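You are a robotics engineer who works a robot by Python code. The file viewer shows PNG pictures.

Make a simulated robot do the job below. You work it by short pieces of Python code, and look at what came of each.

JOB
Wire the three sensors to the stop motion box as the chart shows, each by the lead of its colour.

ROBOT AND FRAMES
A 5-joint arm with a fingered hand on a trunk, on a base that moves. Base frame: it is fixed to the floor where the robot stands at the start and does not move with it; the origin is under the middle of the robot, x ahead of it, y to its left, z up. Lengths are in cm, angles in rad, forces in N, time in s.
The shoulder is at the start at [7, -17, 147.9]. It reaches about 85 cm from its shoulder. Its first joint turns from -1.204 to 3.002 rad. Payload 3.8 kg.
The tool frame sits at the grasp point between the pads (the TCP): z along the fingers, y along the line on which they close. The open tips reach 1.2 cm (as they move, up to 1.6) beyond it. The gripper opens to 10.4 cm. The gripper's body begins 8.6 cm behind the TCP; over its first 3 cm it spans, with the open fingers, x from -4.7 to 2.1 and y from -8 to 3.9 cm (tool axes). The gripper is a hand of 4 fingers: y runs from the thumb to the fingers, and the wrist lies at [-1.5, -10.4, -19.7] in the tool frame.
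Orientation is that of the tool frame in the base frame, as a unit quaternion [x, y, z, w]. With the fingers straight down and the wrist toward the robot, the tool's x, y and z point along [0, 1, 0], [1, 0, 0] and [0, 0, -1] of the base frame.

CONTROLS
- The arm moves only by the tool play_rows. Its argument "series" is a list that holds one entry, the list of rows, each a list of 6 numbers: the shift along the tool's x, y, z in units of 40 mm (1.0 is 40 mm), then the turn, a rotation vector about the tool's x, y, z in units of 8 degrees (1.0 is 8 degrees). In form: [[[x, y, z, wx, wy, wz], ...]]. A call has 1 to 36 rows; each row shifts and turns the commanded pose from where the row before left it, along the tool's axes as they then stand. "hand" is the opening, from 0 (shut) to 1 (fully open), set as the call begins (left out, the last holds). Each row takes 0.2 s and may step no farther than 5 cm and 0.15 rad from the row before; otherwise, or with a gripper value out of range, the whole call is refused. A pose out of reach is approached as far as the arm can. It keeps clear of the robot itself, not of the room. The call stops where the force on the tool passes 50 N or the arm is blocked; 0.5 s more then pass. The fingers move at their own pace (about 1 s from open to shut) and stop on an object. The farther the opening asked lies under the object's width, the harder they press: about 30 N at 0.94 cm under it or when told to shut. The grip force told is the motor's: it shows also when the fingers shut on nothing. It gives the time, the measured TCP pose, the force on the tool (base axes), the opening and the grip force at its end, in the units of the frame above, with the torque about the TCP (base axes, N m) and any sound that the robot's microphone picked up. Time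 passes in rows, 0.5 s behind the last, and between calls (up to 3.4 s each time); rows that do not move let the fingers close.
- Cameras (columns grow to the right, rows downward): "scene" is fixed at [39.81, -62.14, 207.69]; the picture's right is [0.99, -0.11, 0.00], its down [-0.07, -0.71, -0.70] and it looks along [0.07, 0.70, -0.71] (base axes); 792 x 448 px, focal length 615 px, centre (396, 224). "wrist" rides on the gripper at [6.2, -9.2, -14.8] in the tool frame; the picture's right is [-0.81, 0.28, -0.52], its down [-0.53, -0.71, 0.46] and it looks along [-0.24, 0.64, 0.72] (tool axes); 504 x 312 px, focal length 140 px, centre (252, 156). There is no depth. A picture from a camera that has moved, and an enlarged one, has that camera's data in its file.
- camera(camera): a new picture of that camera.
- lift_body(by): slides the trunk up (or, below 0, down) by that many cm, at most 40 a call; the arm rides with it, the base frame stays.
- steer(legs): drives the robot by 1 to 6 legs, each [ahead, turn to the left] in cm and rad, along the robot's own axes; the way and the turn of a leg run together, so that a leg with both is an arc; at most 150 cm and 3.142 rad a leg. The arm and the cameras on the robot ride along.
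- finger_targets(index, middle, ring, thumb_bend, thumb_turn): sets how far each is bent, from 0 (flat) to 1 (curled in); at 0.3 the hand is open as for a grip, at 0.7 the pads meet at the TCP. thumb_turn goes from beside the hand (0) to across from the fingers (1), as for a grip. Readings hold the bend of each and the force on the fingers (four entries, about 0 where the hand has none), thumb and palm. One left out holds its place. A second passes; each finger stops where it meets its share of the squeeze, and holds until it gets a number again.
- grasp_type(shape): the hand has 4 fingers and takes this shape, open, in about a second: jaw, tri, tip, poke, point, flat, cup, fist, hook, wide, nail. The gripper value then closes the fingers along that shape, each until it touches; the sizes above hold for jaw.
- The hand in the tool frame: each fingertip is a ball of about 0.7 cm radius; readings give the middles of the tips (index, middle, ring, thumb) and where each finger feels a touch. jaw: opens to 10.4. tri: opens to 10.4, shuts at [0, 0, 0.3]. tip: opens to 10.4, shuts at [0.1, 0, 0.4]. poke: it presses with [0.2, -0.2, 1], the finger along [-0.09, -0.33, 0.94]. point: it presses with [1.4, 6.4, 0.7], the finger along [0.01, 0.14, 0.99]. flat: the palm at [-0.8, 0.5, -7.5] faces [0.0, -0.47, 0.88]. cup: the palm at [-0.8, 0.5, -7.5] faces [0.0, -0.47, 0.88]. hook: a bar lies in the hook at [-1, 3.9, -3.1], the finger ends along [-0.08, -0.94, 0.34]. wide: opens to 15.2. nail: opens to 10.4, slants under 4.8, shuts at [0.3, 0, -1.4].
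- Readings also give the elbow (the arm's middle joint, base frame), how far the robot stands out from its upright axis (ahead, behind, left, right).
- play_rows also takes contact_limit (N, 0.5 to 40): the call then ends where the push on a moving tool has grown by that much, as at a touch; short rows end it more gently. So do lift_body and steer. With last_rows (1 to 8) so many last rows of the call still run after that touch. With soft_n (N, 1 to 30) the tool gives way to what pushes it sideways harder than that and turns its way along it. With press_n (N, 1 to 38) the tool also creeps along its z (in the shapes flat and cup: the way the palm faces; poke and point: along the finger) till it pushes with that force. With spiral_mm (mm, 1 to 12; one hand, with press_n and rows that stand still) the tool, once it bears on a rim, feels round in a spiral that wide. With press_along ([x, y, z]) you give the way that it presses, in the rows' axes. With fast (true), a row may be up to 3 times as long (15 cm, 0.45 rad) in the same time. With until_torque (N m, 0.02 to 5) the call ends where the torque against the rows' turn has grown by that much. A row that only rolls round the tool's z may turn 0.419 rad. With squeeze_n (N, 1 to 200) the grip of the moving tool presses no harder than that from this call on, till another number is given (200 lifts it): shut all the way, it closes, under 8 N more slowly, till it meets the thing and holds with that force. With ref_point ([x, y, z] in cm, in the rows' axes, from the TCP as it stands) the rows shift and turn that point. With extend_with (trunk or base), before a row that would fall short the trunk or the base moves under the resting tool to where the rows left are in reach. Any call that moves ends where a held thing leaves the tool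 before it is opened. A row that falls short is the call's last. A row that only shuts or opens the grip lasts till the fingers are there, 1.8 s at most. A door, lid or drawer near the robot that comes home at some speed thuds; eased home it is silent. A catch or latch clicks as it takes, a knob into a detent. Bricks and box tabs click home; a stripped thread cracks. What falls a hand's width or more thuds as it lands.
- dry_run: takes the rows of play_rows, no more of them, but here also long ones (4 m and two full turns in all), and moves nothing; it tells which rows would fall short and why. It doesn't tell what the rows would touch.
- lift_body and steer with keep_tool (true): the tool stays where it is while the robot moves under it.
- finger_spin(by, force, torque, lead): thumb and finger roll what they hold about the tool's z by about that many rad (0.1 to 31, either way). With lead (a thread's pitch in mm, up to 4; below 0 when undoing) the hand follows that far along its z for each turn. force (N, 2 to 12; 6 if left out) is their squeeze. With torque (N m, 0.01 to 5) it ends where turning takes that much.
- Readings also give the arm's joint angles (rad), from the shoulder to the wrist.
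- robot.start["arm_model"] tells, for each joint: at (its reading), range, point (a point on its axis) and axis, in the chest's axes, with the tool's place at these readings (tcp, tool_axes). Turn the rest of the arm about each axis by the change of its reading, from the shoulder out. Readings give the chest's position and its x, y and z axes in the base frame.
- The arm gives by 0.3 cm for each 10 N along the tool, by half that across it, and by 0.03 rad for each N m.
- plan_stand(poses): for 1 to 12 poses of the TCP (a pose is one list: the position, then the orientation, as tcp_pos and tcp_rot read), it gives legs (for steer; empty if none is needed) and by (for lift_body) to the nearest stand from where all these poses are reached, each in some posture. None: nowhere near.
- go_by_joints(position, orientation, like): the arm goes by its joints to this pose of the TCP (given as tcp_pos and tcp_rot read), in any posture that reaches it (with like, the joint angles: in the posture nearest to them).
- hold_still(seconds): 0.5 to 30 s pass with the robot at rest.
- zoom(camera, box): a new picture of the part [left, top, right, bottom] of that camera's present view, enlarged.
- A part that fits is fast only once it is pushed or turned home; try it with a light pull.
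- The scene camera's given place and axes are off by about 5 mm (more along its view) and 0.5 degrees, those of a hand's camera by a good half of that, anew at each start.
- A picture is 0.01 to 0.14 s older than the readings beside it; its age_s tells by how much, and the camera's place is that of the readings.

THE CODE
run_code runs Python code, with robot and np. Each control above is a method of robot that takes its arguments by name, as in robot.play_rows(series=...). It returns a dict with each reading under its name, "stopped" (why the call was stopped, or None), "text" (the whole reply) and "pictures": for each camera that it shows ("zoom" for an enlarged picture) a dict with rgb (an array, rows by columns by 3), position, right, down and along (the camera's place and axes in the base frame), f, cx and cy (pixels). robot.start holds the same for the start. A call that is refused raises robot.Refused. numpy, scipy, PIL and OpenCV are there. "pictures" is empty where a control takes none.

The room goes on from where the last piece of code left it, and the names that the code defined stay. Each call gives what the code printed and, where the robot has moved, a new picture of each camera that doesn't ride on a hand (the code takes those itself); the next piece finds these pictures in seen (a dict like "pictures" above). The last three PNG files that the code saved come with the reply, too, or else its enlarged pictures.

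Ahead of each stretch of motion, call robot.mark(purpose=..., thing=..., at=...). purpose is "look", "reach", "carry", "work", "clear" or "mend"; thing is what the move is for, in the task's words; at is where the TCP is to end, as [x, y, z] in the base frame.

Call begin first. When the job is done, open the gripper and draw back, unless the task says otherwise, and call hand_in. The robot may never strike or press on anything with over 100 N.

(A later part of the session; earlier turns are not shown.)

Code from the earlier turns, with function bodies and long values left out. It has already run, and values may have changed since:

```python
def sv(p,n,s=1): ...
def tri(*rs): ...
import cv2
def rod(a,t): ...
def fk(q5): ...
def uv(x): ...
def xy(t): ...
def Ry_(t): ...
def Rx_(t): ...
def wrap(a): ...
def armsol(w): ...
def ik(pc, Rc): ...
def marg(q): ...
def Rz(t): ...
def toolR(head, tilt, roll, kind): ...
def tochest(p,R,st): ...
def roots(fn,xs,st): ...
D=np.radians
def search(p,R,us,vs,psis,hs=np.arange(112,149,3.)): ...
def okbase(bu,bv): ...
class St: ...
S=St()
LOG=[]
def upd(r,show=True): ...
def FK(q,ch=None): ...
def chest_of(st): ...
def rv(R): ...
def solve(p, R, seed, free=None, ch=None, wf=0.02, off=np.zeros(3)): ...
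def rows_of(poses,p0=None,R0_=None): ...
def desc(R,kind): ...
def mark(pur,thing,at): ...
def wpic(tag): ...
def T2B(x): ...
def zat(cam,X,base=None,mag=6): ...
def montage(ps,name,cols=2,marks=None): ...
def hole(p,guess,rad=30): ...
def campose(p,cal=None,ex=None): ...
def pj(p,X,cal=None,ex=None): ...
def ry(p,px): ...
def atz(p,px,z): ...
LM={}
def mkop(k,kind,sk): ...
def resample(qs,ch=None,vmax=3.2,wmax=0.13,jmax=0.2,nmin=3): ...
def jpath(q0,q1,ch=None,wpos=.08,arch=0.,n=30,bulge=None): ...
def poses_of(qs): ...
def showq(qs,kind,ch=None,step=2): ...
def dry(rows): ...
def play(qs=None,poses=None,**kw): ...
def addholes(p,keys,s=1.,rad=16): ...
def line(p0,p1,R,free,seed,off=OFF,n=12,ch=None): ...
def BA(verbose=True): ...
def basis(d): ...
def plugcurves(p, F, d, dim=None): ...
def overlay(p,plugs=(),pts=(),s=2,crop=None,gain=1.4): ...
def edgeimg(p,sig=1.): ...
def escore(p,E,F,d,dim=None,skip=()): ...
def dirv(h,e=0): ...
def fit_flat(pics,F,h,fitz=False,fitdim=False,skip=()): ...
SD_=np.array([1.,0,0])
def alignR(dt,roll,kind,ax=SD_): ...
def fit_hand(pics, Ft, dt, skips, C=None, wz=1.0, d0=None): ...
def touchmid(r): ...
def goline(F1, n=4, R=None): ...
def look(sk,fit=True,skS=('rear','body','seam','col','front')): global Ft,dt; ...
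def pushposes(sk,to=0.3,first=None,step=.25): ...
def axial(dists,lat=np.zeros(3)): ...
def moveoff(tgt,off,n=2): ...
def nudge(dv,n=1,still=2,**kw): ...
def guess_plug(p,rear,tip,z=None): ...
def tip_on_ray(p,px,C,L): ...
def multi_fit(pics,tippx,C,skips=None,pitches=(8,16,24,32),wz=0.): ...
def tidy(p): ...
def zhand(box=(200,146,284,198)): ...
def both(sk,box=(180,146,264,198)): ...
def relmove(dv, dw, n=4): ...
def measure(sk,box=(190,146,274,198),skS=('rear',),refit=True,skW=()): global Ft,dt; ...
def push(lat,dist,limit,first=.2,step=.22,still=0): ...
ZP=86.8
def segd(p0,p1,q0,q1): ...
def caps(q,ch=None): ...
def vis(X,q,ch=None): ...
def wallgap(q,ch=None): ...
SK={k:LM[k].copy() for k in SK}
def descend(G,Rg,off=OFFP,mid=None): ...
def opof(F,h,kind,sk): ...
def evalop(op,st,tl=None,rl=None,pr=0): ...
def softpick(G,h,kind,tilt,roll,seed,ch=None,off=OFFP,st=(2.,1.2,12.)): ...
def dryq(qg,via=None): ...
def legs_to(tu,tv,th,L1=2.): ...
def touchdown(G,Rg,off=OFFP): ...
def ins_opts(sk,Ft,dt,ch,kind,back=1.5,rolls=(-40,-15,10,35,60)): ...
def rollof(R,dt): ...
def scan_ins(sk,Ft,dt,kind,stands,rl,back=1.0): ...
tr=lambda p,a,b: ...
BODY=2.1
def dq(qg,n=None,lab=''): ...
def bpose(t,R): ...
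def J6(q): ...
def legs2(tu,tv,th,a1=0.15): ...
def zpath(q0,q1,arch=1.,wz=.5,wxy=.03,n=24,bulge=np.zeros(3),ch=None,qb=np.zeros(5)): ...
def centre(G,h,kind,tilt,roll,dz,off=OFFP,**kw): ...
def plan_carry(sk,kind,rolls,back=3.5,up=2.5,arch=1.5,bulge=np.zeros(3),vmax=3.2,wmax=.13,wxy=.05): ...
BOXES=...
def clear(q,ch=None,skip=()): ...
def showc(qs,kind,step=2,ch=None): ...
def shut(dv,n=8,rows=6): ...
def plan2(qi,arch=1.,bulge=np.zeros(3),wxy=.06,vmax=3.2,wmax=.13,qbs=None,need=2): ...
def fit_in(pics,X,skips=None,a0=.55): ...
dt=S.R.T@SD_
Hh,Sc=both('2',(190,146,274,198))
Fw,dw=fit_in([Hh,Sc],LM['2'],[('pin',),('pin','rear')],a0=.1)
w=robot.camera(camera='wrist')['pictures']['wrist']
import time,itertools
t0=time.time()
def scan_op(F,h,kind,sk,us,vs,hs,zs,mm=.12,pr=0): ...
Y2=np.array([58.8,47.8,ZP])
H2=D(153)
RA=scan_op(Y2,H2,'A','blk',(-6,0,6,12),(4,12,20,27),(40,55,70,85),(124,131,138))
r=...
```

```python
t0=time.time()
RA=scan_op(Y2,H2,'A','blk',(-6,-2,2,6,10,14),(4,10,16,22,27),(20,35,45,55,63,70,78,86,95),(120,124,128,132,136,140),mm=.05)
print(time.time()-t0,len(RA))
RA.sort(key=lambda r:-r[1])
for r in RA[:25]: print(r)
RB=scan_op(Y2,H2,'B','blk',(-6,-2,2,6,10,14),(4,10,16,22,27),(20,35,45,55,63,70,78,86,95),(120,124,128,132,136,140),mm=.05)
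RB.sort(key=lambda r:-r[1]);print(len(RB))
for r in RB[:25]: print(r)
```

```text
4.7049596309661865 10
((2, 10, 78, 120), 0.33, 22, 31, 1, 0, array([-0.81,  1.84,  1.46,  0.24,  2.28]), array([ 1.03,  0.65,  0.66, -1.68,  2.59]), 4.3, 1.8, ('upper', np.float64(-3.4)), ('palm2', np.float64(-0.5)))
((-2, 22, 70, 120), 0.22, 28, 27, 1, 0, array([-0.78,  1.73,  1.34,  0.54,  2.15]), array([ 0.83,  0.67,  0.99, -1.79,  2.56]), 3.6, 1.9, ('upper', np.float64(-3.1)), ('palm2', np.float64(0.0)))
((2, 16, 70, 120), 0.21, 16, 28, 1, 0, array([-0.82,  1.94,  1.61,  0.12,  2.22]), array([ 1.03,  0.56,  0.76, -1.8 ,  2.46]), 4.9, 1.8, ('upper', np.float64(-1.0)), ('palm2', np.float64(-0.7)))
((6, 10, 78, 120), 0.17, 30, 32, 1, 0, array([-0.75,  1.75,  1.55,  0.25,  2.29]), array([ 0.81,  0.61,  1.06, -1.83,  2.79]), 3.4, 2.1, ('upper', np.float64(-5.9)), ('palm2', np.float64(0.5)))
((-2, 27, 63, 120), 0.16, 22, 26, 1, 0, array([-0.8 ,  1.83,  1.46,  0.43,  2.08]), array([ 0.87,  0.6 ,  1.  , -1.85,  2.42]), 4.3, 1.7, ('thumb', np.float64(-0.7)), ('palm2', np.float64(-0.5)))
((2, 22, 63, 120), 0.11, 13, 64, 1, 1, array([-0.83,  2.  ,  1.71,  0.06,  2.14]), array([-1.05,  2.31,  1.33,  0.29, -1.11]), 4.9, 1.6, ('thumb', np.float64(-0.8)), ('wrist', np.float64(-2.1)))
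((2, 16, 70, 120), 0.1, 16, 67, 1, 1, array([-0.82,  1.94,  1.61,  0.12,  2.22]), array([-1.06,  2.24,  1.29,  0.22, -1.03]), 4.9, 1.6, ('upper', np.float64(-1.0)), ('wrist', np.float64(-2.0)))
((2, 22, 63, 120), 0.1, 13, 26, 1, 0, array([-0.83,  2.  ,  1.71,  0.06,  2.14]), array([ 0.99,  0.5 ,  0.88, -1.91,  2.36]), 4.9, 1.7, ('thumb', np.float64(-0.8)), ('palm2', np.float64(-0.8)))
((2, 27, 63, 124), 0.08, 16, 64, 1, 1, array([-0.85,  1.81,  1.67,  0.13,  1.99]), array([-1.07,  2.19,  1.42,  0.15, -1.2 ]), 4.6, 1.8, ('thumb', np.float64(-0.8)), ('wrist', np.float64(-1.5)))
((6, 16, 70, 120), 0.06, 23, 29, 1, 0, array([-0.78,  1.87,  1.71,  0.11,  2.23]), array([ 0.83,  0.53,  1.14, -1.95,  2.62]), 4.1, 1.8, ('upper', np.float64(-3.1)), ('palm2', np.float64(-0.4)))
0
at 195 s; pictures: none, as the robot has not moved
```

```python
def stands(us,vs,hs,zs):
    return [st for st in itertools.product(us,vs,hs,zs) if np.hypot(st[0]-36.2,st[1]+10.5)>=35]
def ins_all(sk,kind,tilt,sts,rl,mm=.1):
    out=[]
    for st in sts:
        s_=(st[0],st[1],D(st[2]),st[3]);ch=chest_of(s_)
        for ro,b,s in roots(lambda x:(SK[sk]+[-2.9,0,.3],toolR(0,D(tilt),x,kind)),D(np.array(rl)),s_):
            if marg(s[0])<mm: continue
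            c=clear(s[0],ch)
            if c[1]>1.3: out.append((st,round(marg(s[0]),2),round(np.degrees(ro)),b,s[0].round(2),c,vis(SK[sk]-SD_*.5,s[0],ch)))
    return out
def pick_all(F,h,kind,sts,tl,mm=.1,pr=0):
    out=[];G=F-BODY*dirv(h)
    for st in sts:
        s_=(st[0],st[1],D(st[2]),st[3]);ch=chest_of(s_)
        for a,b,s in roots(lambda x:(np.array([*G[:2],ZP+.45]),toolR(h,x,D(pr),kind)),D(np.array(tl)),s_):
            if marg(s[0])<mm: continue
            c=clear(s[0],ch)
            if c[1]>1.3: out.append((st,round(marg(s[0]),2),round(np.degrees(a)),b,s[0].round(2),c,vis(F,s[0],ch)))
    return out
sts=stands((-6,-2,2,6,10,14),(4,10,16,22,27),(35,45,55,63,70,78,86,95),(116,120,124,128,132,136,140))
IA=ins_all('blk','A',25,sts,np.arange(0,80,6));IA.sort(key=lambda r:-r[1]-.05*min(r[6][1],1)-.03*min(r[5][1],4));print(len(IA))
for r in IA[:40]: print(r)
PA=pick_all(Y2,H2,'A',sts,[10,17,24,31,38]);PA.sort(key=lambda r:-r[1]);print(len(PA))
for r in PA[:30]: print(r)
```

```text
np.float64(0.7)))
((-2, 22, 45, 120), 0.49, 48, 0, array([ 1.03,  0.19,  0.83, -1.51,  2.51]), (('thumb', 'blk'), 2.4), ('palm2', np.float64(0.9)))
((-6, 22, 70, 124), 0.5, 29, 0, array([ 0.98,  0.67,  0.59, -1.5 ,  2.48]), (('thumb', 'blk'), 2.4), ('palm2', np.float64(0.6)))
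((-2, 22, 45, 124), 0.48, 48, 0, array([ 1.  ,  0.18,  0.75, -1.4 ,  2.52]), (('thumb', 'blk'), 2.4), ('palm2', np.float64(0.9)))
((-2, 22, 45, 128), 0.48, 48, 0, array([ 0.99,  0.18,  0.62, -1.26,  2.52]), (('thumb', 'blk'), 2.4), ('palm2', np.float64(0.9)))
((-6, 16, 70, 116), 0.49, 39, 0, array([ 1.19,  0.64,  0.52, -1.51,  2.49]), (('thumb', 'blk'), 2.4), ('palm2', np.float64(0.6)))
((-2, 27, 35, 120), 0.47, 50, 0, array([ 1.01,  0.06,  0.87, -1.49,  2.44]), (('thumb', 'blk'), 2.4), ('palm2', np.float64(1.0)))
((-2, 27, 35, 124), 0.46, 50, 0, array([ 0.98,  0.06,  0.79, -1.38,  2.44]), (('thumb', 'blk'), 2.4), ('palm2', np.float64(1.0)))
((-2, 27, 35, 128), 0.46, 50, 0, array([ 0.97,  0.06,  0.67, -1.25,  2.44]), (('thumb', 'blk'), 2.4), ('palm2', np.float64(1.0)))
((-2, 27, 45, 136), 0.47, 45, 0, array([ 0.91,  0.22,  0.51, -1.1 ,  2.49]), (('thumb', 'blk'), 2.4), ('palm2', np.float64(0.8)))
((2, 27, 45, 132), 0.47, 44, 0, array([ 0.71,  0.2 ,  1.03, -1.43,  2.54]), (('thumb', 'blk'), 2.4), ('palm2', np.float64(0.8)))
((-6, 22, 55, 116), 0.46, 42, 0, array([ 1.15,  0.41,  0.67, -1.55,  2.46]), (('thumb', 'blk'), 2.4), ('palm2', np.float64(0.8)))
((-2, 27, 45, 124), 0.46, 43, 0, array([ 0.9 ,  0.24,  0.94, -1.54,  2.47]), (('thumb', 'blk'), 2.4), ('palm2', np.float64(0.8)))
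((-2, 27, 55, 132), 0.47, 35, 0, array([ 0.79,  0.4 ,  0.83, -1.43,  2.53]), (('thumb', 'blk'), 2.4), ('palm2', np.float64(0.6)))
((2, 27, 45, 136), 0.46, 45, 0, array([ 0.71,  0.19,  0.9 , -1.29,  2.54]), (('thumb', 'blk'), 2.4), ('palm2', np.float64(0.8)))
((-2, 22, 55, 124), 0.46, 40, 0, array([ 0.92,  0.37,  0.86, -1.55,  2.54]), (('thumb', 'blk'), 2.4), ('palm2', np.float64(0.7)))
((-2, 27, 55, 136), 0.46, 36, 0, array([ 0.8 ,  0.38,  0.67, -1.27,  2.54]), (('thumb', 'blk'), 2.4), ('palm2', np.float64(0.7)))
((2, 27, 45, 140), 0.45, 46, 0, array([ 0.73,  0.19,  0.72, -1.12,  2.55]), (('thumb', 'blk'), 2.4), ('palm2', np.float64(0.9)))
((-6, 27, 45, 116), 0.45, 44, 0, array([ 1.14,  0.28,  0.74, -1.56,  2.41]), (('thumb', 'blk'), 2.4), ('palm2', np.float64(0.8)))
((-2, 16, 45, 116), 0.44, 53, 0, array([ 1.21,  0.12,  0.57, -1.37,  2.56]), (('thumb', 'blk'), 2.4), ('palm2', np.float64(1.0)))
((2, 22, 45, 124), 0.44, 49, 0, array([ 0.85,  0.15,  1.06, -1.55,  2.56]), (('thumb', 'blk'), 2.4), ('palm2', np.float64(1.0)))
((2, 27, 45, 128), 0.45, 44, 0, array([ 0.74,  0.21,  1.13, -1.56,  2.53]), (('thumb', 'blk'), 2.4), ('palm2', np.float64(0.8)))
((-2, 16, 55, 116), 0.44, 46, 0, array([ 1.12,  0.31,  0.75, -1.56,  2.56]), (('thumb', 'blk'), 2.4), ('palm2', np.float64(0.9)))
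((-2, 22, 55, 128), 0.45, 40, 0, array([ 0.9 ,  0.36,  0.77, -1.43,  2.55]), (('thumb', 'blk'), 2.4), ('palm2', np.float64(0.7)))
((-6, 22, 63, 120), 0.45, 35, 0, array([ 1.05,  0.56,  0.67, -1.55,  2.47]), (('thumb', 'blk'), 2.4), ('palm2', np.float64(0.6)))
((-6, 27, 35, 116), 0.43, 50, 0, array([ 1.27,  0.09,  0.46, -1.35,  2.4 ]), (('thumb', 'blk'), 2.4), ('palm2', np.float64(1.0)))
((-6, 27, 63, 132), 0.45, 31, 0, array([ 0.91,  0.56,  0.49, -1.29,  2.49]), (('thumb', 'blk'), 2.4), ('palm2', np.float64(0.6)))
((2, 22, 45, 128), 0.43, 49, 0, array([ 0.82,  0.15,  0.97, -1.43,  2.57]), (('thumb', 'blk'), 2.4), ('palm2', np.float64(1.0)))
((2, 22, 45, 132), 0.43, 49, 0, array([ 0.8 ,  0.14,  0.86, -1.3 ,  2.57]), (('thumb', 'blk'), 2.4), ('palm2', np.float64(1.0)))
((2, 22, 45, 136), 0.43, 50, 0, array([ 0.82,  0.14,  0.69, -1.14,  2.58]), (('thumb', 'blk'), 2.4), ('palm2', np.float64(1.0)))
((2, 27, 35, 124), 0.43, 52, 0, array([ 0.82,  0.03,  1.1 , -1.52,  2.47]), (('thumb', 'blk'), 2.4), ('palm2', np.float64(1.0)))
((2, 27, 35, 128), 0.43, 52, 0, array([ 0.8 ,  0.03,  1.01, -1.41,  2.47]), (('thumb', 'blk'), 2.4), ('palm2', np.float64(1.0)))
86
((6, 22, 63, 116), 0.46, 36, 1, array([-0.69,  1.81,  1.66,  0.41,  2.26]), (('palm1', 'table'), 2.9), ('upper', np.float64(-4.9)))
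((14, 27, 55, 116), 0.46, 37, 1, array([-0.69,  1.84,  1.99,  0.2 ,  2.2 ]), (('palm1', 'table'), 2.8), ('upper', np.float64(-5.8)))
((2, 10, 78, 116), 0.45, 35, 1, array([-0.7 ,  1.75,  1.36,  0.51,  2.36]), (('palm1', 'table'), 2.9), ('upper', np.float64(-2.9)))
((10, 27, 55, 116), 0.45, 31, 1, array([-0.7 ,  1.92,  1.9 ,  0.22,  2.2 ]), (('palm1', 'table'), 3.3), ('upper', np.float64(-4.8)))
((2, 16, 70, 116), 0.43, 30, 1, array([-0.72,  1.85,  1.5 ,  0.42,  2.3 ]), (('palm1', 'table'), 3.5), ('upper', np.float64(-5.3)))
((2, 22, 63, 116), 0.43, 27, 1, array([-0.73,  1.9 ,  1.59,  0.38,  2.23]), (('palm1', 'table'), 3.8), ('upper', np.float64(-4.8)))
((6, 27, 55, 116), 0.43, 24, 1, array([-0.72,  2.  ,  1.82,  0.21,  2.18]), (('palm1', 'table'), 4.0), ('upper', np.float64(-3.1)))
((-2, 27, 63, 116), 0.42, 33, 1, array([-0.73,  1.8 ,  1.35,  0.68,  2.19]), (('palm1', 'table'), 3.1), ('upper', np.float64(-4.9)))
((-2, 22, 95, 132), 0.41, 36, 0, array([-0.75,  1.14,  0.65,  1.02,  1.96]), (('palm1', 'table'), 2.7), ('fore', np.float64(0.3)))
((2, 22, 95, 136), 0.41, 37, 0, array([-0.74,  1.07,  0.77,  0.9 ,  1.89]), (('palm1', 'table'), 2.7), ('fore', np.float64(1.7)))
((2, 27, 55, 116), 0.4, 16, 1, array([-0.76,  2.08,  1.74,  0.18,  2.16]), (('palm1', 'table'), 4.7), ('upper', np.float64(-0.8)))
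((6, 10, 78, 120), 0.4, 29, 1, array([-0.75,  1.75,  1.55,  0.25,  2.29]), (('palm1', 'table'), 3.6), ('upper', np.float64(-5.3)))
((10, 16, 70, 120), 0.4, 28, 1, array([-0.75,  1.8 ,  1.81,  0.08,  2.23]), (('palm1', 'table'), 3.7), ('upper', np.float64(-5.0)))
((14, 22, 63, 120), 0.4, 29, 1, array([-0.75,  1.81,  2.  , -0.02,  2.15]), (('palm1', 'table'), 3.6), ('upper', np.float64(-3.7)))
((-6, 10, 86, 116), 0.39, 31, 1, array([-0.76,  1.66,  0.91,  0.81,  2.31]), (('palm1', 'table'), 3.1), ('fore', np.float64(-4.0)))
((6, 22, 95, 140), 0.39, 34, 0, array([-0.77,  1.  ,  0.94,  0.71,  1.79]), (('palm1', 'table'), 2.9), ('thumb', np.float64(1.6)))
((10, 22, 63, 120), 0.39, 26, 1, array([-0.76,  1.86,  1.89,  0.05,  2.16]), (('palm1', 'table'), 3.9), ('upper', np.float64(-3.1)))
((-6, 22, 70, 116), 0.38, 27, 1, array([-0.77,  1.8 ,  1.18,  0.69,  2.2 ]), (('palm1', 'table'), 3.7), ('fore', np.float64(-2.8)))
((-2, 4, 86, 116), 0.38, 27, 1, array([-0.78,  1.78,  1.12,  0.55,  2.38]), (('palm1', 'table'), 3.8), ('upper', np.float64(-4.7)))
((-2, 10, 78, 116), 0.38, 25, 1, array([-0.77,  1.85,  1.27,  0.48,  2.33]), (('palm1', 'table'), 3.9), ('upper', np.float64(-5.4)))
((-2, 16, 95, 132), 0.38, 29, 0, array([-0.77,  1.24,  0.85,  0.73,  1.98]), (('palm1', 'table'), 3.5), ('fore', np.float64(0.4)))
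((-2, 22, 63, 116), 0.38, 19, 1, array([-0.78,  1.99,  1.51,  0.35,  2.21]), (('palm1', 'table'), 4.5), ('upper', np.float64(-2.2)))
((2, 27, 63, 120), 0.38, 32, 1, array([-0.77,  1.74,  1.51,  0.51,  2.12]), (('palm1', 'table'), 3.1), ('upper', np.float64(-3.4)))
((-6, 16, 95, 128), 0.37, 27, 0, array([-0.78,  1.32,  0.72,  0.84,  2.03]), (('palm1', 'table'), 3.8), ('fore', np.float64(-0.5)))
((-6, 27, 63, 116), 0.37, 22, 1, array([-0.78,  1.88,  1.3 ,  0.6 ,  2.14]), (('palm1', 'table'), 4.2), ('fore', np.float64(-1.1)))
((-2, 16, 70, 116), 0.37, 21, 1, array([-0.78,  1.93,  1.41,  0.39,  2.27]), (('palm1', 'table'), 4.3), ('upper', np.float64(-4.0)))
((-2, 27, 95, 136), 0.37, 30, 0, array([-0.78,  1.07,  0.64,  0.95,  1.81]), (('palm1', 'table'), 3.4), ('thumb', np.float64(1.5)))
((2, 22, 86, 132), 0.37, 37, 0, array([-0.78,  1.24,  1.05,  0.74,  1.96]), (('palm1', 'table'), 2.7), ('upper', np.float64(-0.6)))
((2, 27, 95, 140), 0.37, 30, 0, array([-0.78,  0.99,  0.77,  0.82,  1.74]), (('palm1', 'table'), 3.4), ('thumb', np.float64(1.5)))
((6, 16, 70, 120), 0.37, 23, 1, array([-0.78,  1.87,  1.7 ,  0.12,  2.23]), (('palm1', 'table'), 4.1), ('upper', np.float64(-3.6)))
at 195 s; pictures: none, as the robot has not moved
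```

```python
Sc=zat('scene',np.array([62,37,87]),mag=6);sv(overlay(Sc,s=2),'m1.png')
print(pj(Sc,np.array([[60,36,ZP],[62,38,ZP],[62,36,ZP]]))*2)
sts2=stands((-12,-6,0,6,12),(-6,2,10,18,27),(20,35,50,63,78,90,105),(116,124,132,140,148))
for hh in (-10,-25):
    P=pick_all(np.array([62,36,ZP]),D(hh),'A',sts2,[5,12,19,26,33,40]);P.sort(key=lambda r:-r[1]);print(hh,len(P))
    for r in P[:10]: print(r)
```

```text
[[675.23 601.77]
 [724.43 518.72]
 [757.01 577.11]]
-10 9
((-6, 27, 63, 140), 0.27, 7, 0, array([ 0.51,  0.57,  0.69, -1.74,  2.47]), (('palm1', 'table'), 5.4), ('palm2', np.float64(1.5)))
((0, 10, 78, 140), 0.25, 12, 0, array([ 0.59,  0.53,  0.57, -1.76,  2.74]), (('palm1', 'table'), 5.0), ('palm2', np.float64(1.8)))
((-12, 18, 78, 132), 0.24, 27, 0, array([ 0.44,  0.77,  0.77, -1.77,  2.72]), (('palm1', 'table'), 3.8), ('palm2', np.float64(2.7)))
((6, 27, 63, 148), 0.23, 7, 0, array([ 0.21,  0.4 ,  1.  , -1.78,  2.69]), (('palm1', 'table'), 5.3), ('palm2', np.float64(1.6)))
((12, 27, 90, 148), 0.22, 40, 0, array([-0.34,  0.46,  1.34, -1.79, -2.75]), (('palm1', 'table'), 2.4), ('thumb', np.float64(3.1)))
((0, 18, 78, 148), 0.17, 17, 0, array([ 0.43,  0.52,  0.47, -1.5 ,  2.83]), (('palm1', 'table'), 4.7), ('palm2', np.float64(2.1)))
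((-6, 18, 78, 140), 0.16, 25, 0, array([ 0.35,  0.64,  0.76, -1.7 ,  2.84]), (('palm1', 'table'), 4.0), ('palm2', np.float64(2.6)))
((12, 27, 63, 148), 0.12, 6, 0, array([ 0.08,  0.33,  1.23, -1.89,  2.75]), (('palm1', 'table'), 5.4), ('palm2', np.float64(1.5)))
((12, 18, 90, 148), 0.11, 35, 0, array([-0.09,  0.45,  1.17, -1.83, -2.89]), (('palm1', 'table'), 2.9), ('thumb', np.float64(3.0)))
-25 1
((12, 27, 78, 148), 0.12, 34, 0, array([-0.05,  0.4 ,  1.18, -1.89, -2.85]), (('palm1', 'table'), 3.0), ('thumb', np.float64(3.0)))
at 195 s; pictures: m1.png
```

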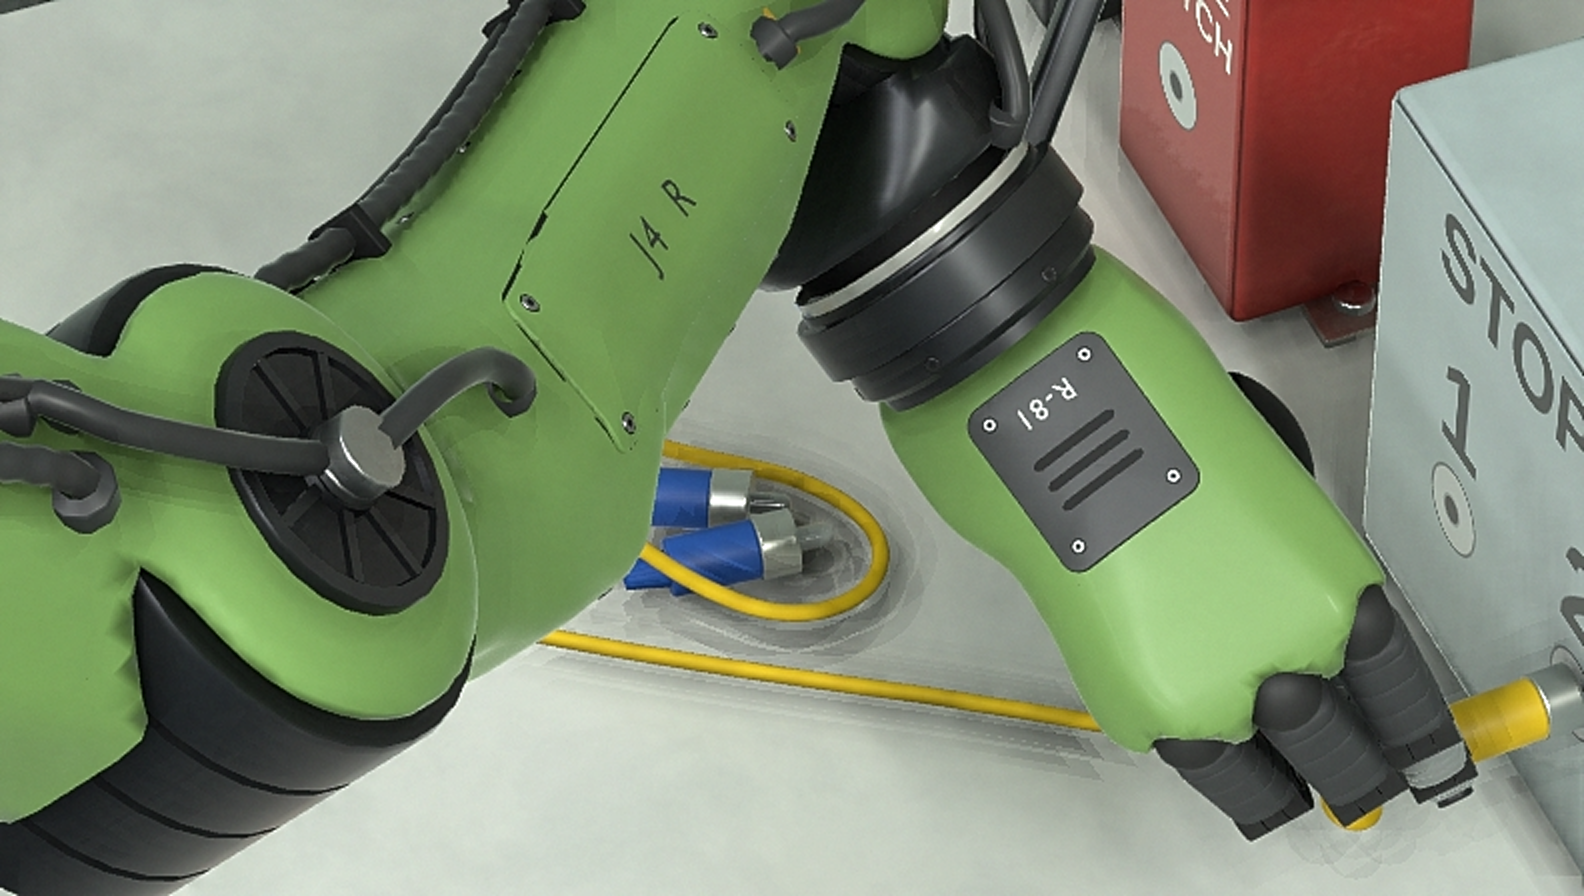

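```python
print('min chest z so far',min(l['chest position'][2] for l in LOG),max(l['chest position'][2] for l in LOG))
print({k:v for k,v in robot.start.items() if k not in('pictures','text','arm_model')})
cur=(round(S.cp[0],1),round(S.cp[1],1))
for uvh in [(*cur,78),(0,12,78),(0.5,15,78),(1.5,20,78),(2,24,78),(2,16,72),(3,20,72),(0,20,84),(2,24,86)]:
    sts=[(*uvh,z) for z in (118,122,126,130,134,138)]
    print('==',uvh)
    for r in pick_all(Y2,H2,'A',sts,[3,10,17,24,31,38,45],mm=.05): print('  P',r[0][3],*r[1:])
    for r in ins_all('blk','A',25,sts,np.arange(0,60,6),mm=.05): print('  I',r[0][3],*r[1:])
```

```text
min chest z so far 131.78 148.03
{'stopped': None, 'clock': 0.0, 'tcp_pos': [40.82, -25.97, 115.31], 'tcp_rot': [0.707, 0.707, 0.0, -0.001], 'wrist_force': [-0.7, -0.3, 0.5], 'moment': [0.02, -0.03, -0.02], 'finger_gap': 10.34, 'grasp_force': 0.0, 'shape': 'jaw', 'bend': [0.3, 0.3, 0.3, 0.3, 0.97], 'finger forces': [0.0, 0.0, 0.0, 0.0, 0.1, 0.0], 'fingertips': [[0.59, 5.77, 0.31], [-1.13, 5.92, 0.46], [-2.83, 5.88, 0.02], [-0.05, -5.89, 0.21]], 'joint angles': [-0.925, 2.372, 0.0, 2.4, 0.0, -0.829, 2.372], 'elbow': [28.47, -40.55, 160.19], 'trunk travel left (down, up)': [-93.2, 0.8], 'robot x, y, heading': [0.11, -0.12, -0.001], 'stands out': [48.3, 27.2, 30.9, 48.5], 'chest position': [0.13, -0.05, 148.03], 'chest axes': [[1.0, 0.0, -0.0001], [0.0, 1.0, 0.0002], [0.0001, -0.0002, 1.0]]}
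== (np.float64(-1.2), np.float64(6.9), 78)
  P 118 0.26 12 1 [-0.89  2.02  1.38  0.2   2.36] (('palm1', 'table'), 5.0) ('upper', np.float64(-1.9))
== (0, 12, 78)
  P 118 0.41 31 1 [-0.74  1.73  1.31  0.51  2.29] (('palm1', 'table'), 3.3) ('upper', np.float64(-5.0))
  P 122 0.3 17 1 [-0.85  1.82  1.43  0.22  2.21] (('palm1', 'table'), 4.6) ('upper', np.float64(-1.8))
  I 118 0.28 30 0 [ 1.    0.69  0.76 -1.73  2.6 ] (('thumb', 'blk'), 2.4) ('palm2', np.float64(0.6))
  I 122 0.38 30 0 [ 0.97  0.67  0.68 -1.63  2.62] (('thumb', 'blk'), 2.4) ('palm2', np.float64(0.6))
  I 126 0.36 30 0 [ 0.95  0.65  0.58 -1.51  2.65] (('thumb', 'blk'), 2.4) ('palm2', np.float64(0.6))
== (0.5, 15, 78)
  P 126 0.25 11 1 [-0.9   1.77  1.52  0.05  2.09] (('palm1', 'table'), 5.1) ('thumb', np.float64(1.0))
  I 118 0.16 25 0 [ 0.91  0.72  0.89 -1.84  2.57] (('fore', 'wall'), 1.6) ('palm2', np.float64(0.7))
  I 122 0.26 25 0 [ 0.88  0.7   0.82 -1.75  2.6 ] (('fore', 'wall'), 1.5) ('palm2', np.float64(0.7))
  I 126 0.37 25 0 [ 0.85  0.67  0.72 -1.64  2.63] (('fore', 'wall'), 1.5) ('palm2', np.float64(0.6))
  I 130 0.34 26 0 [ 0.84  0.65  0.61 -1.5   2.66] (('fore', 'wall'), 1.9) ('palm2', np.float64(0.6))
== (1.5, 20, 78)
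== (2, 24, 78)
== (2, 16, 72)
  P 118 0.42 31 1 [-0.74  1.78  1.47  0.43  2.26] (('palm1', 'table'), 3.3) ('upper', np.float64(-5.9))
  P 122 0.31 15 1 [-0.85  1.88  1.6   0.09  2.17] (('palm1', 'table'), 4.8) ('upper', np.float64(-0.7))
  I 118 0.12 29 0 [ 0.89  0.61  1.03 -1.88  2.6 ] (('thumb', 'blk'), 2.4) ('palm2', np.float64(0.6))
  I 122 0.21 29 0 [ 0.85  0.59  0.97 -1.79  2.63] (('thumb', 'blk'), 2.4) ('palm2', np.float64(0.6))
  I 126 0.32 29 0 [ 0.81  0.57  0.89 -1.69  2.65] (('thumb', 'blk'), 2.4) ('palm2', np.float64(0.6))
  I 130 0.32 30 0 [ 0.79  0.55  0.79 -1.57  2.68] (('thumb', 'blk'), 2.4) ('palm2', np.float64(0.6))
  I 134 0.3 31 0 [ 0.79  0.53  0.66 -1.42  2.7 ] (('thumb', 'blk'), 2.4) ('palm2', np.float64(0.6))
== (3, 20, 72)
  P 126 0.29 14 1 [-0.87  1.75  1.65  0.02  2.02] (('palm1', 'table'), 5.0) ('thumb', np.float64(1.0))
  I 138 0.28 26 0 [ 0.66  0.53  0.73 -1.43  2.72] (('fore', 'wall'), 2.0) ('palm2', np.float64(0.6))
== (0, 20, 84)
== (2, 24, 86)
  P 134 0.35 34 0 [-0.8   1.21  1.06  0.69  1.89] (('palm1', 'table'), 3.1) ('upper', np.float64(1.0))
  P 138 0.28 14 0 [-0.87  1.23  1.3   0.21  1.7 ] (('palm1', 'table'), 4.8) ('thumb', np.float64(1.1))
at 195 s; pictures: none, as the robot has not moved
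```

```python
st=(0.5,13.6,76,120)
P=pick_all(Y2,H2,'A',[st],[10,17,24,31,38]);print(P);print(ins_all('blk','A',25,[st,(0.5,13.6,76,126)],np.arange(0,60,6)))
qp=P[0][4]
qu,e=solve(S.p+np.array([-1.5,0,4.5]),S.R,S.q,free=dt);print(qu,e)
ok=None
for qb in ([0,0,0,0,0],[0,.15,0,0,0],[0,-.15,0,0,0],[0,0,.2,-.25,0],[0,.1,0,-.3,0],[.15,0,0,0,0],[0,0,-.15,0,0],[0,.2,.1,-.3,-.2]):
    qs=resample(jpath(S.q,qu,n=3)+zpath(qu,qp,arch=0,qb=np.array(qb),bulge=np.array([-3,0,0]),wxy=.04,wz=.1)[1:],vmax=4,wmax=.14)
    t=robot.dry_run(series=[rows_of([(S.p,S.R)]*2+poses_of(qs))[:36]])['text'].split('\n')[0];print(qb,len(qs),t[:200])
    if t.startswith('every') and len(qs)<=34: ok=qs;break
showc(qs,'A')
for X in (Y2,np.array([62,37,ZP])): print(vis(X,qp))
```

```text
[((0.5, 13.6, 76, 120), 0.37, 25, 1, array([-0.78,  1.77,  1.41,  0.37,  2.23]), (('palm1', 'table'), 3.9), ('upper', np.float64(-4.3)))]
[((0.5, 13.6, 76, 120), 0.26, 29, 0, array([ 0.94,  0.66,  0.82, -1.74,  2.61]), (('thumb', 'blk'), 2.4), ('palm2', np.float64(0.6))), ((0.5, 13.6, 76, 126), 0.36, 29, 0, array([ 0.9 ,  0.63,  0.69, -1.58,  2.65]), (('thumb', 'blk'), 2.4), ('palm2', np.float64(0.6)))]
[ 0.2   0.82  1.09 -1.85  2.67] 0.0016956286577773183
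[0, 0, 0, 0, 0] 23 every row is in reach
[71.3 22.3 92.4] plug 0 0 [ 0.23  0.79  0.95 -1.7   2.69] (('thumb', 'box'), 3.9)
[71.3 23.8 96.1] plug 6 1 [ 0.15  0.84  1.15 -1.77  2.64] (('thumb', 'box'), 4.2)
[72.8 26.8 96.9] plug 22 5 [ 0.04  0.88  1.28 -1.59  2.59] (('thumb', 'box'), 3.3)
[73.1 29.7 97.6] plug 37 8 [-0.08  0.94  1.39 -1.39  2.55] (('ring', 'box'), 3.3)
[72.4 32.5 98.4] plug 53 10 [-0.21  1.    1.47 -1.17  2.51] (('ring', 'box'), 2.9)
[71.  35.1 99.2] plug 69 11 [-0.32  1.09  1.53 -0.94  2.48] (('ring', 'box'), 3.3)
[ 68.9  37.5 100.2] plug 85 10 [-0.43  1.18  1.55 -0.7   2.44] (('ring', 'box'), 4.6)
[ 66.4  39.5 101.2] plug 101 8 [-0.52  1.29  1.55 -0.46  2.41] (('ring', 'red'), 6.7)
[ 63.7  40.9 102.4] plug 116 5 [-0.59  1.41  1.53 -0.21  2.36] (('ring', 'red'), 7.7)
[ 61.   41.8 103.8] plug 132 2 [-0.67  1.54  1.49  0.03  2.32] (('palm1', 'red'), 9.3)
[ 58.7  42.1 105.3] plug 147 -2 [-0.74  1.68  1.44  0.25  2.26] (('palm1', 'red'), 11.6)
[ 57.7  42.3 106.2] plug 155 -4 [-0.78  1.77  1.41  0.37  2.23] (('palm1', 'red'), 13.0)
[ 57.7  42.3 106.2] plug 155 -4 [-0.78  1.77  1.41  0.37  2.23] (('palm1', 'red'), 13.0)
('upper', np.float64(5.0))
('upper', np.float64(10.1))
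at 195 s; pictures: scene
```

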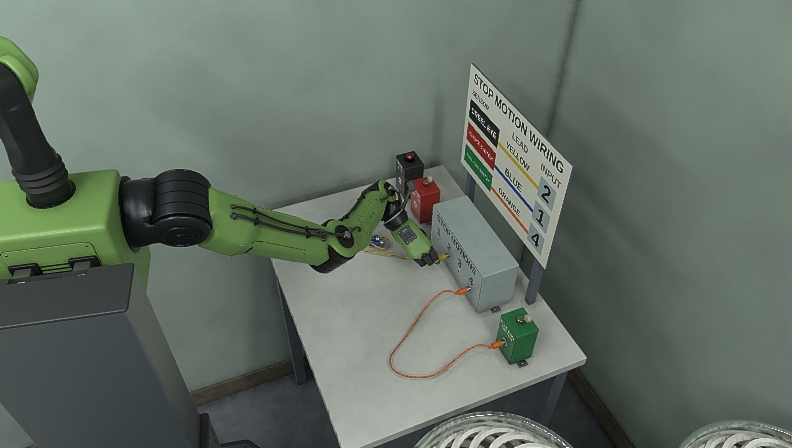

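```python
BOXES['red']=((75.6,40,86),(82,46.5,106))
qu,e=solve(S.p+np.array([-2,0,4]),S.R,S.q,free=dt)
ok=None
for qb in ([0,0,0,0,0],[0,.15,0,0,0],[0,-.15,0,0,0],[0,0,.2,-.25,0],[0,.1,0,-.3,0],[.15,0,0,0,0],[0,0,-.15,0,0],[0,.2,.1,-.3,-.2]):
    qs=resample(jpath(S.q,qu,n=3)+zpath(qu,qp,arch=0.5,qb=np.array(qb),bulge=np.array([-2,0,0]),wxy=.1,wz=.1)[1:],vmax=4,wmax=.13)
    t=robot.dry_run(series=[rows_of([(S.p,S.R)]*2+poses_of(qs))[:36]])['text'].split('\n')[0];print(qb,len(qs),t[:200])
    if t.startswith('every') and len(qs)<=34: ok=qs;break
showc(qs,'A')
mc=min(clear(q)[1] for q in qs[3:]);print(mc)
if ok is not None and mc>4:
    mark('clear','yellow plug in input 2',FK(qs[-1])[0])
    r=play(poses=[(S.p,S.R)]*2+poses_of(qs),hand=0.235)
    Sc=zat('scene',np.array([58,42,87]),mag=4);sv(overlay(Sc,s=2),'m1.png')
    w=robot.camera(camera='wrist')['pictures']['wrist'];sv(w,'m3.png',3)
```

```text
[0, 0, 0, 0, 0] 25 every row is in reach
[71.1 22.3 92.3] plug 0 0 [ 0.23  0.79  0.95 -1.7   2.7 ] (('thumb', 'box'), 4.1)
[69.2 24.  95.6] plug 6 0 [ 0.13  0.82  1.21 -1.84  2.64] (('thumb', 'box'), 6.3)
[68.5 26.3 96.1] plug 21 1 [-0.01  0.85  1.41 -1.74  2.59] (('thumb', 'box'), 7.5)
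[67.8 28.  96.6] plug 35 3 [-0.15  0.9   1.56 -1.6   2.56] (('palm2', 'box'), 8.4)
[67.  29.6 97.1] plug 49 4 [-0.29  0.98  1.66 -1.42  2.53] (('ring', 'box'), 8.5)
[66.1 31.3 97.6] plug 64 4 [-0.42  1.07  1.72 -1.23  2.5 ] (('ring', 'box'), 8.4)
[65.  33.2 98.1] plug 78 2 [-0.53  1.18  1.74 -1.02  2.47] (('ring', 'box'), 8.5)
[63.8 35.4 98.6] plug 92 0 [-0.61  1.28  1.72 -0.79  2.44] (('ring', 'box'), 8.8)
[62.6 37.5 99.1] plug 106 0 [-0.66  1.38  1.66 -0.51  2.4 ] (('ring', 'box'), 9.2)
[ 61.3  39.2 100.2] plug 120 2 [-0.69  1.45  1.56 -0.18  2.37] (('palm1', 'red'), 9.0)
[ 59.6  40.4 102.5] plug 134 3 [-0.71  1.54  1.48  0.11  2.32] (('palm1', 'red'), 8.8)
[ 58.2  41.6 105.1] plug 148 -1 [-0.75  1.68  1.43  0.3   2.26] (('palm1', 'red'), 10.0)
[ 57.7  42.3 106.2] plug 155 -4 [-0.78  1.77  1.41  0.37  2.23] (('palm1', 'red'), 11.1)
[ 57.7  42.3 106.2] plug 155 -4 [-0.78  1.77  1.41  0.37  2.23] (('palm1', 'red'), 11.1)
7.0
t 202.3 stop: None | p [ 57.38  42.35 106.07] q [-0.78  1.77  1.42  0.37  2.24] chest [ -1.18   7.   138.85] 78.0 | F [0.  0.  0.4] gap 2.7 grip 0.1 [0.0, 0.0, 0.0, 0.1, 0.1, 0.0]
    ["joints allow a turn about the tool's z of: [0.0, 0.0]"]
   err [-0.27  0.08 -0.12] [0.27 0.23 0.02]
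at 202 s; pictures: scene, m1.png, m3.png
```

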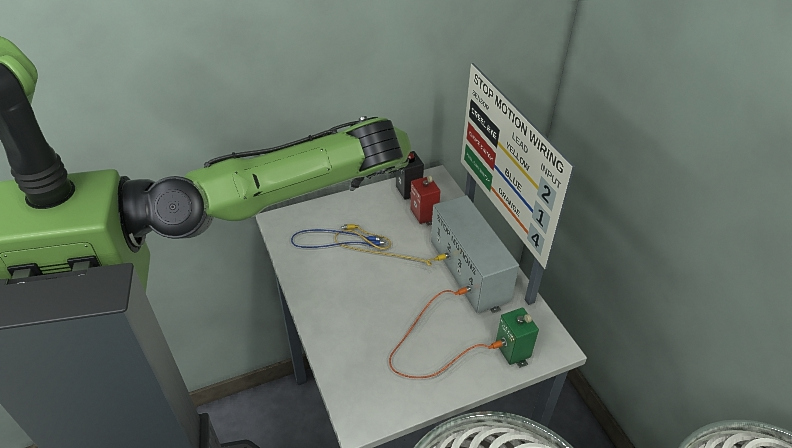

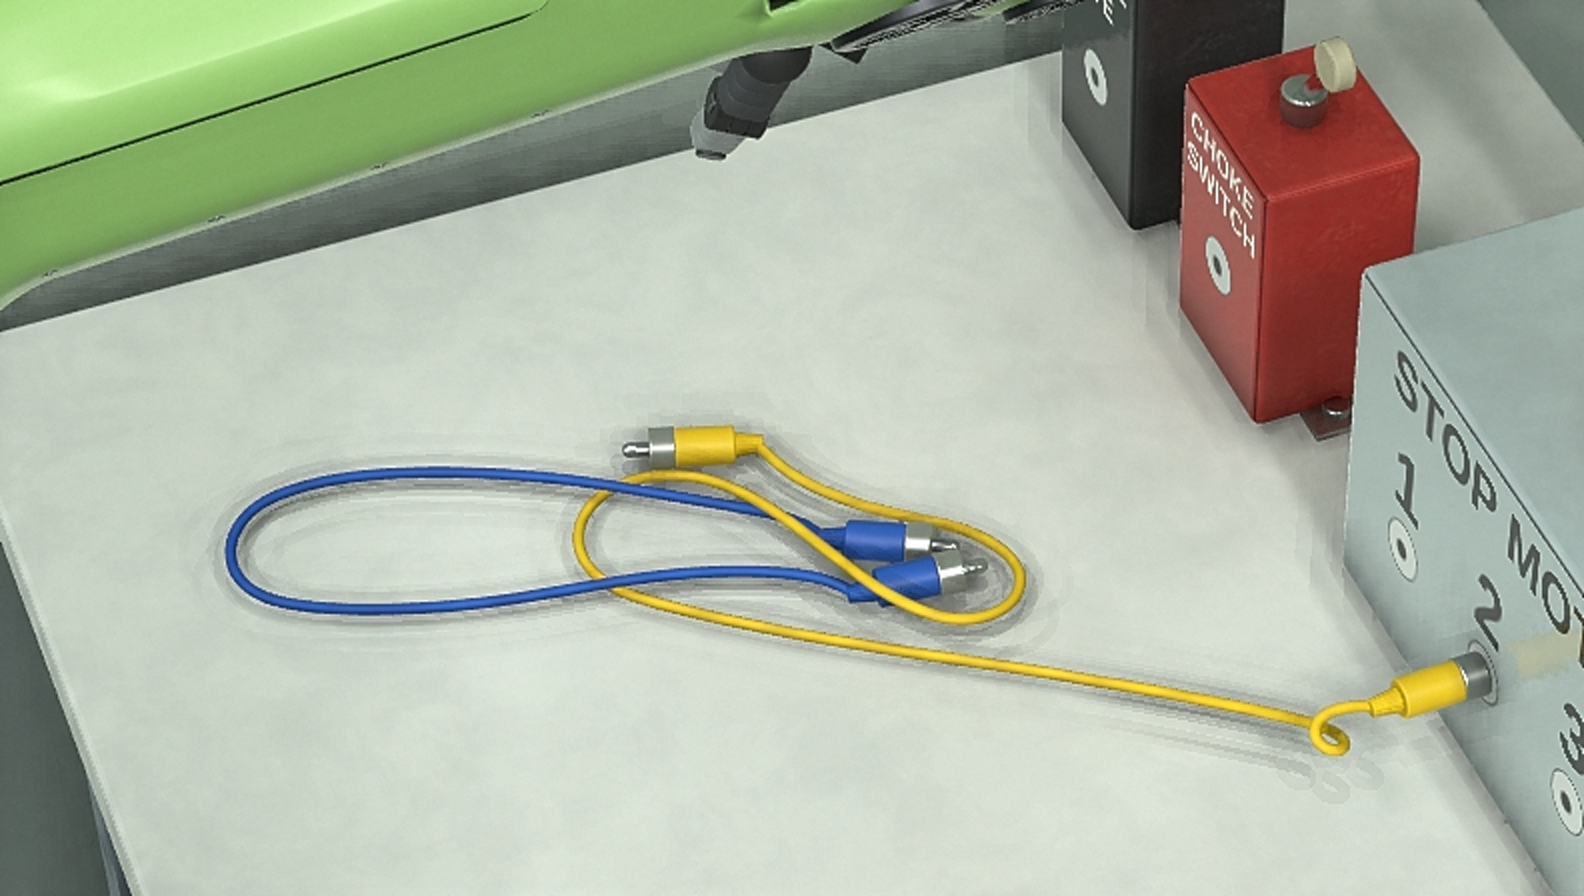

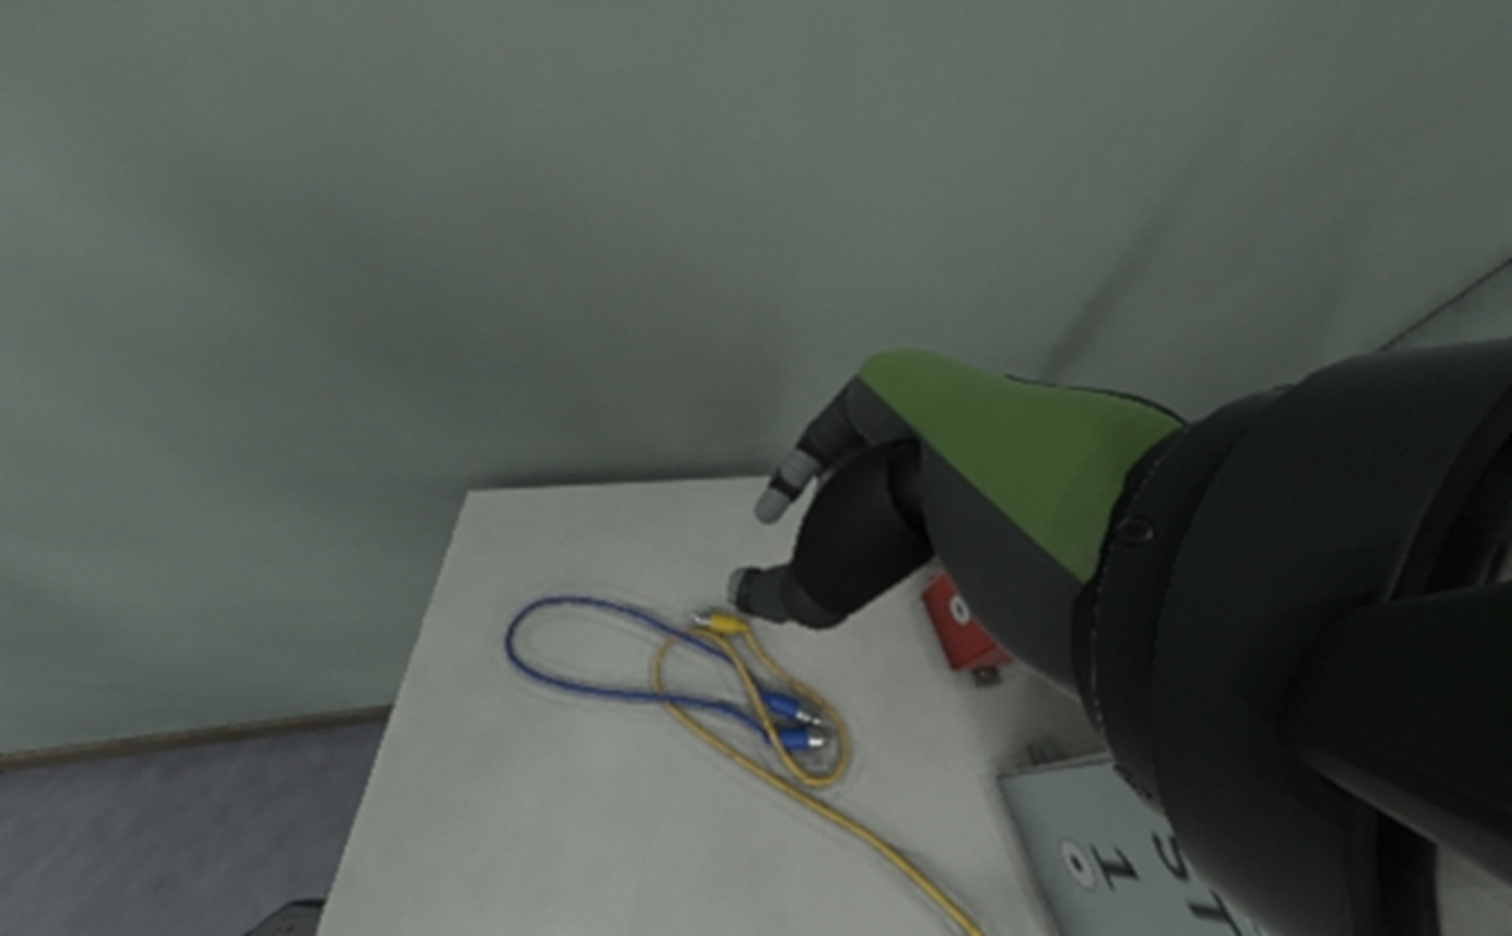

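```python
Sc=zat('scene',np.array([57,44,87]),mag=6);Hh=tidy(zat('wrist',np.array([57,44,87]),mag=6)) if False else None
w=robot.camera(camera='wrist')['pictures']['wrist']
Hh=zhand((205,190,289,242))
Sc4=zat('scene',np.array([58,42,87]),mag=4)
F0,h0,L=guess_plug(Sc4,(733/2,443/2),(622/2,450/2));print(F0,np.degrees(h0),L)
Y2,H2,_=fit_flat([Sc,Hh],F0,h0);print(Y2,np.degrees(H2))
def topview(p,z,u0,u1,v0,v1,s=40,gain=1.3):
    U,V=np.meshgrid(np.arange(u0,u1,1/s),np.arange(v1,v0,-1/s));X=np.stack([U,V,np.full_like(U,z)],-1);px=pj(p,X).astype('f4')-.5
    im=cv2.remap(np.clip(p['rgb']*gain,0,255).astype('u1'),px[...,0],px[...,1],cv2.INTER_CUBIC)
    for u in range(int(u0)+1,int(u1)): 
        if u%2==0: cv2.putText(im,str(u),(int((u-u0)*s)-10,15),0,.45,(255,0,0),1)
        for v in range(int(v0)+1,int(v1)): cv2.circle(im,(int((u-u0)*s),int((v1-v)*s)),1,(255,0,0),-1)
    for v in range(int(v0)+1,int(v1)):
        if v%2==0: cv2.putText(im,str(v),(2,int((v1-v)*s)+5),0,.45,(255,0,0),1)
    return {'rgb':im}
montage([topview(Sc,86.4,49,67,34,52),topview(Hh,86.4,49,67,34,52,gain=1.7)],'m1.png',2)
sv(overlay(Hh,[(Y2,dirv(H2))],s=3),'m2.png')
```

```text
[55.06 46.49 86.8 ] 162.49109835107313 3.8824703762435395
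[55.42 46.47 86.8 ] 159.847576591345
at 202 s; pictures: m1.png, m2.png
```

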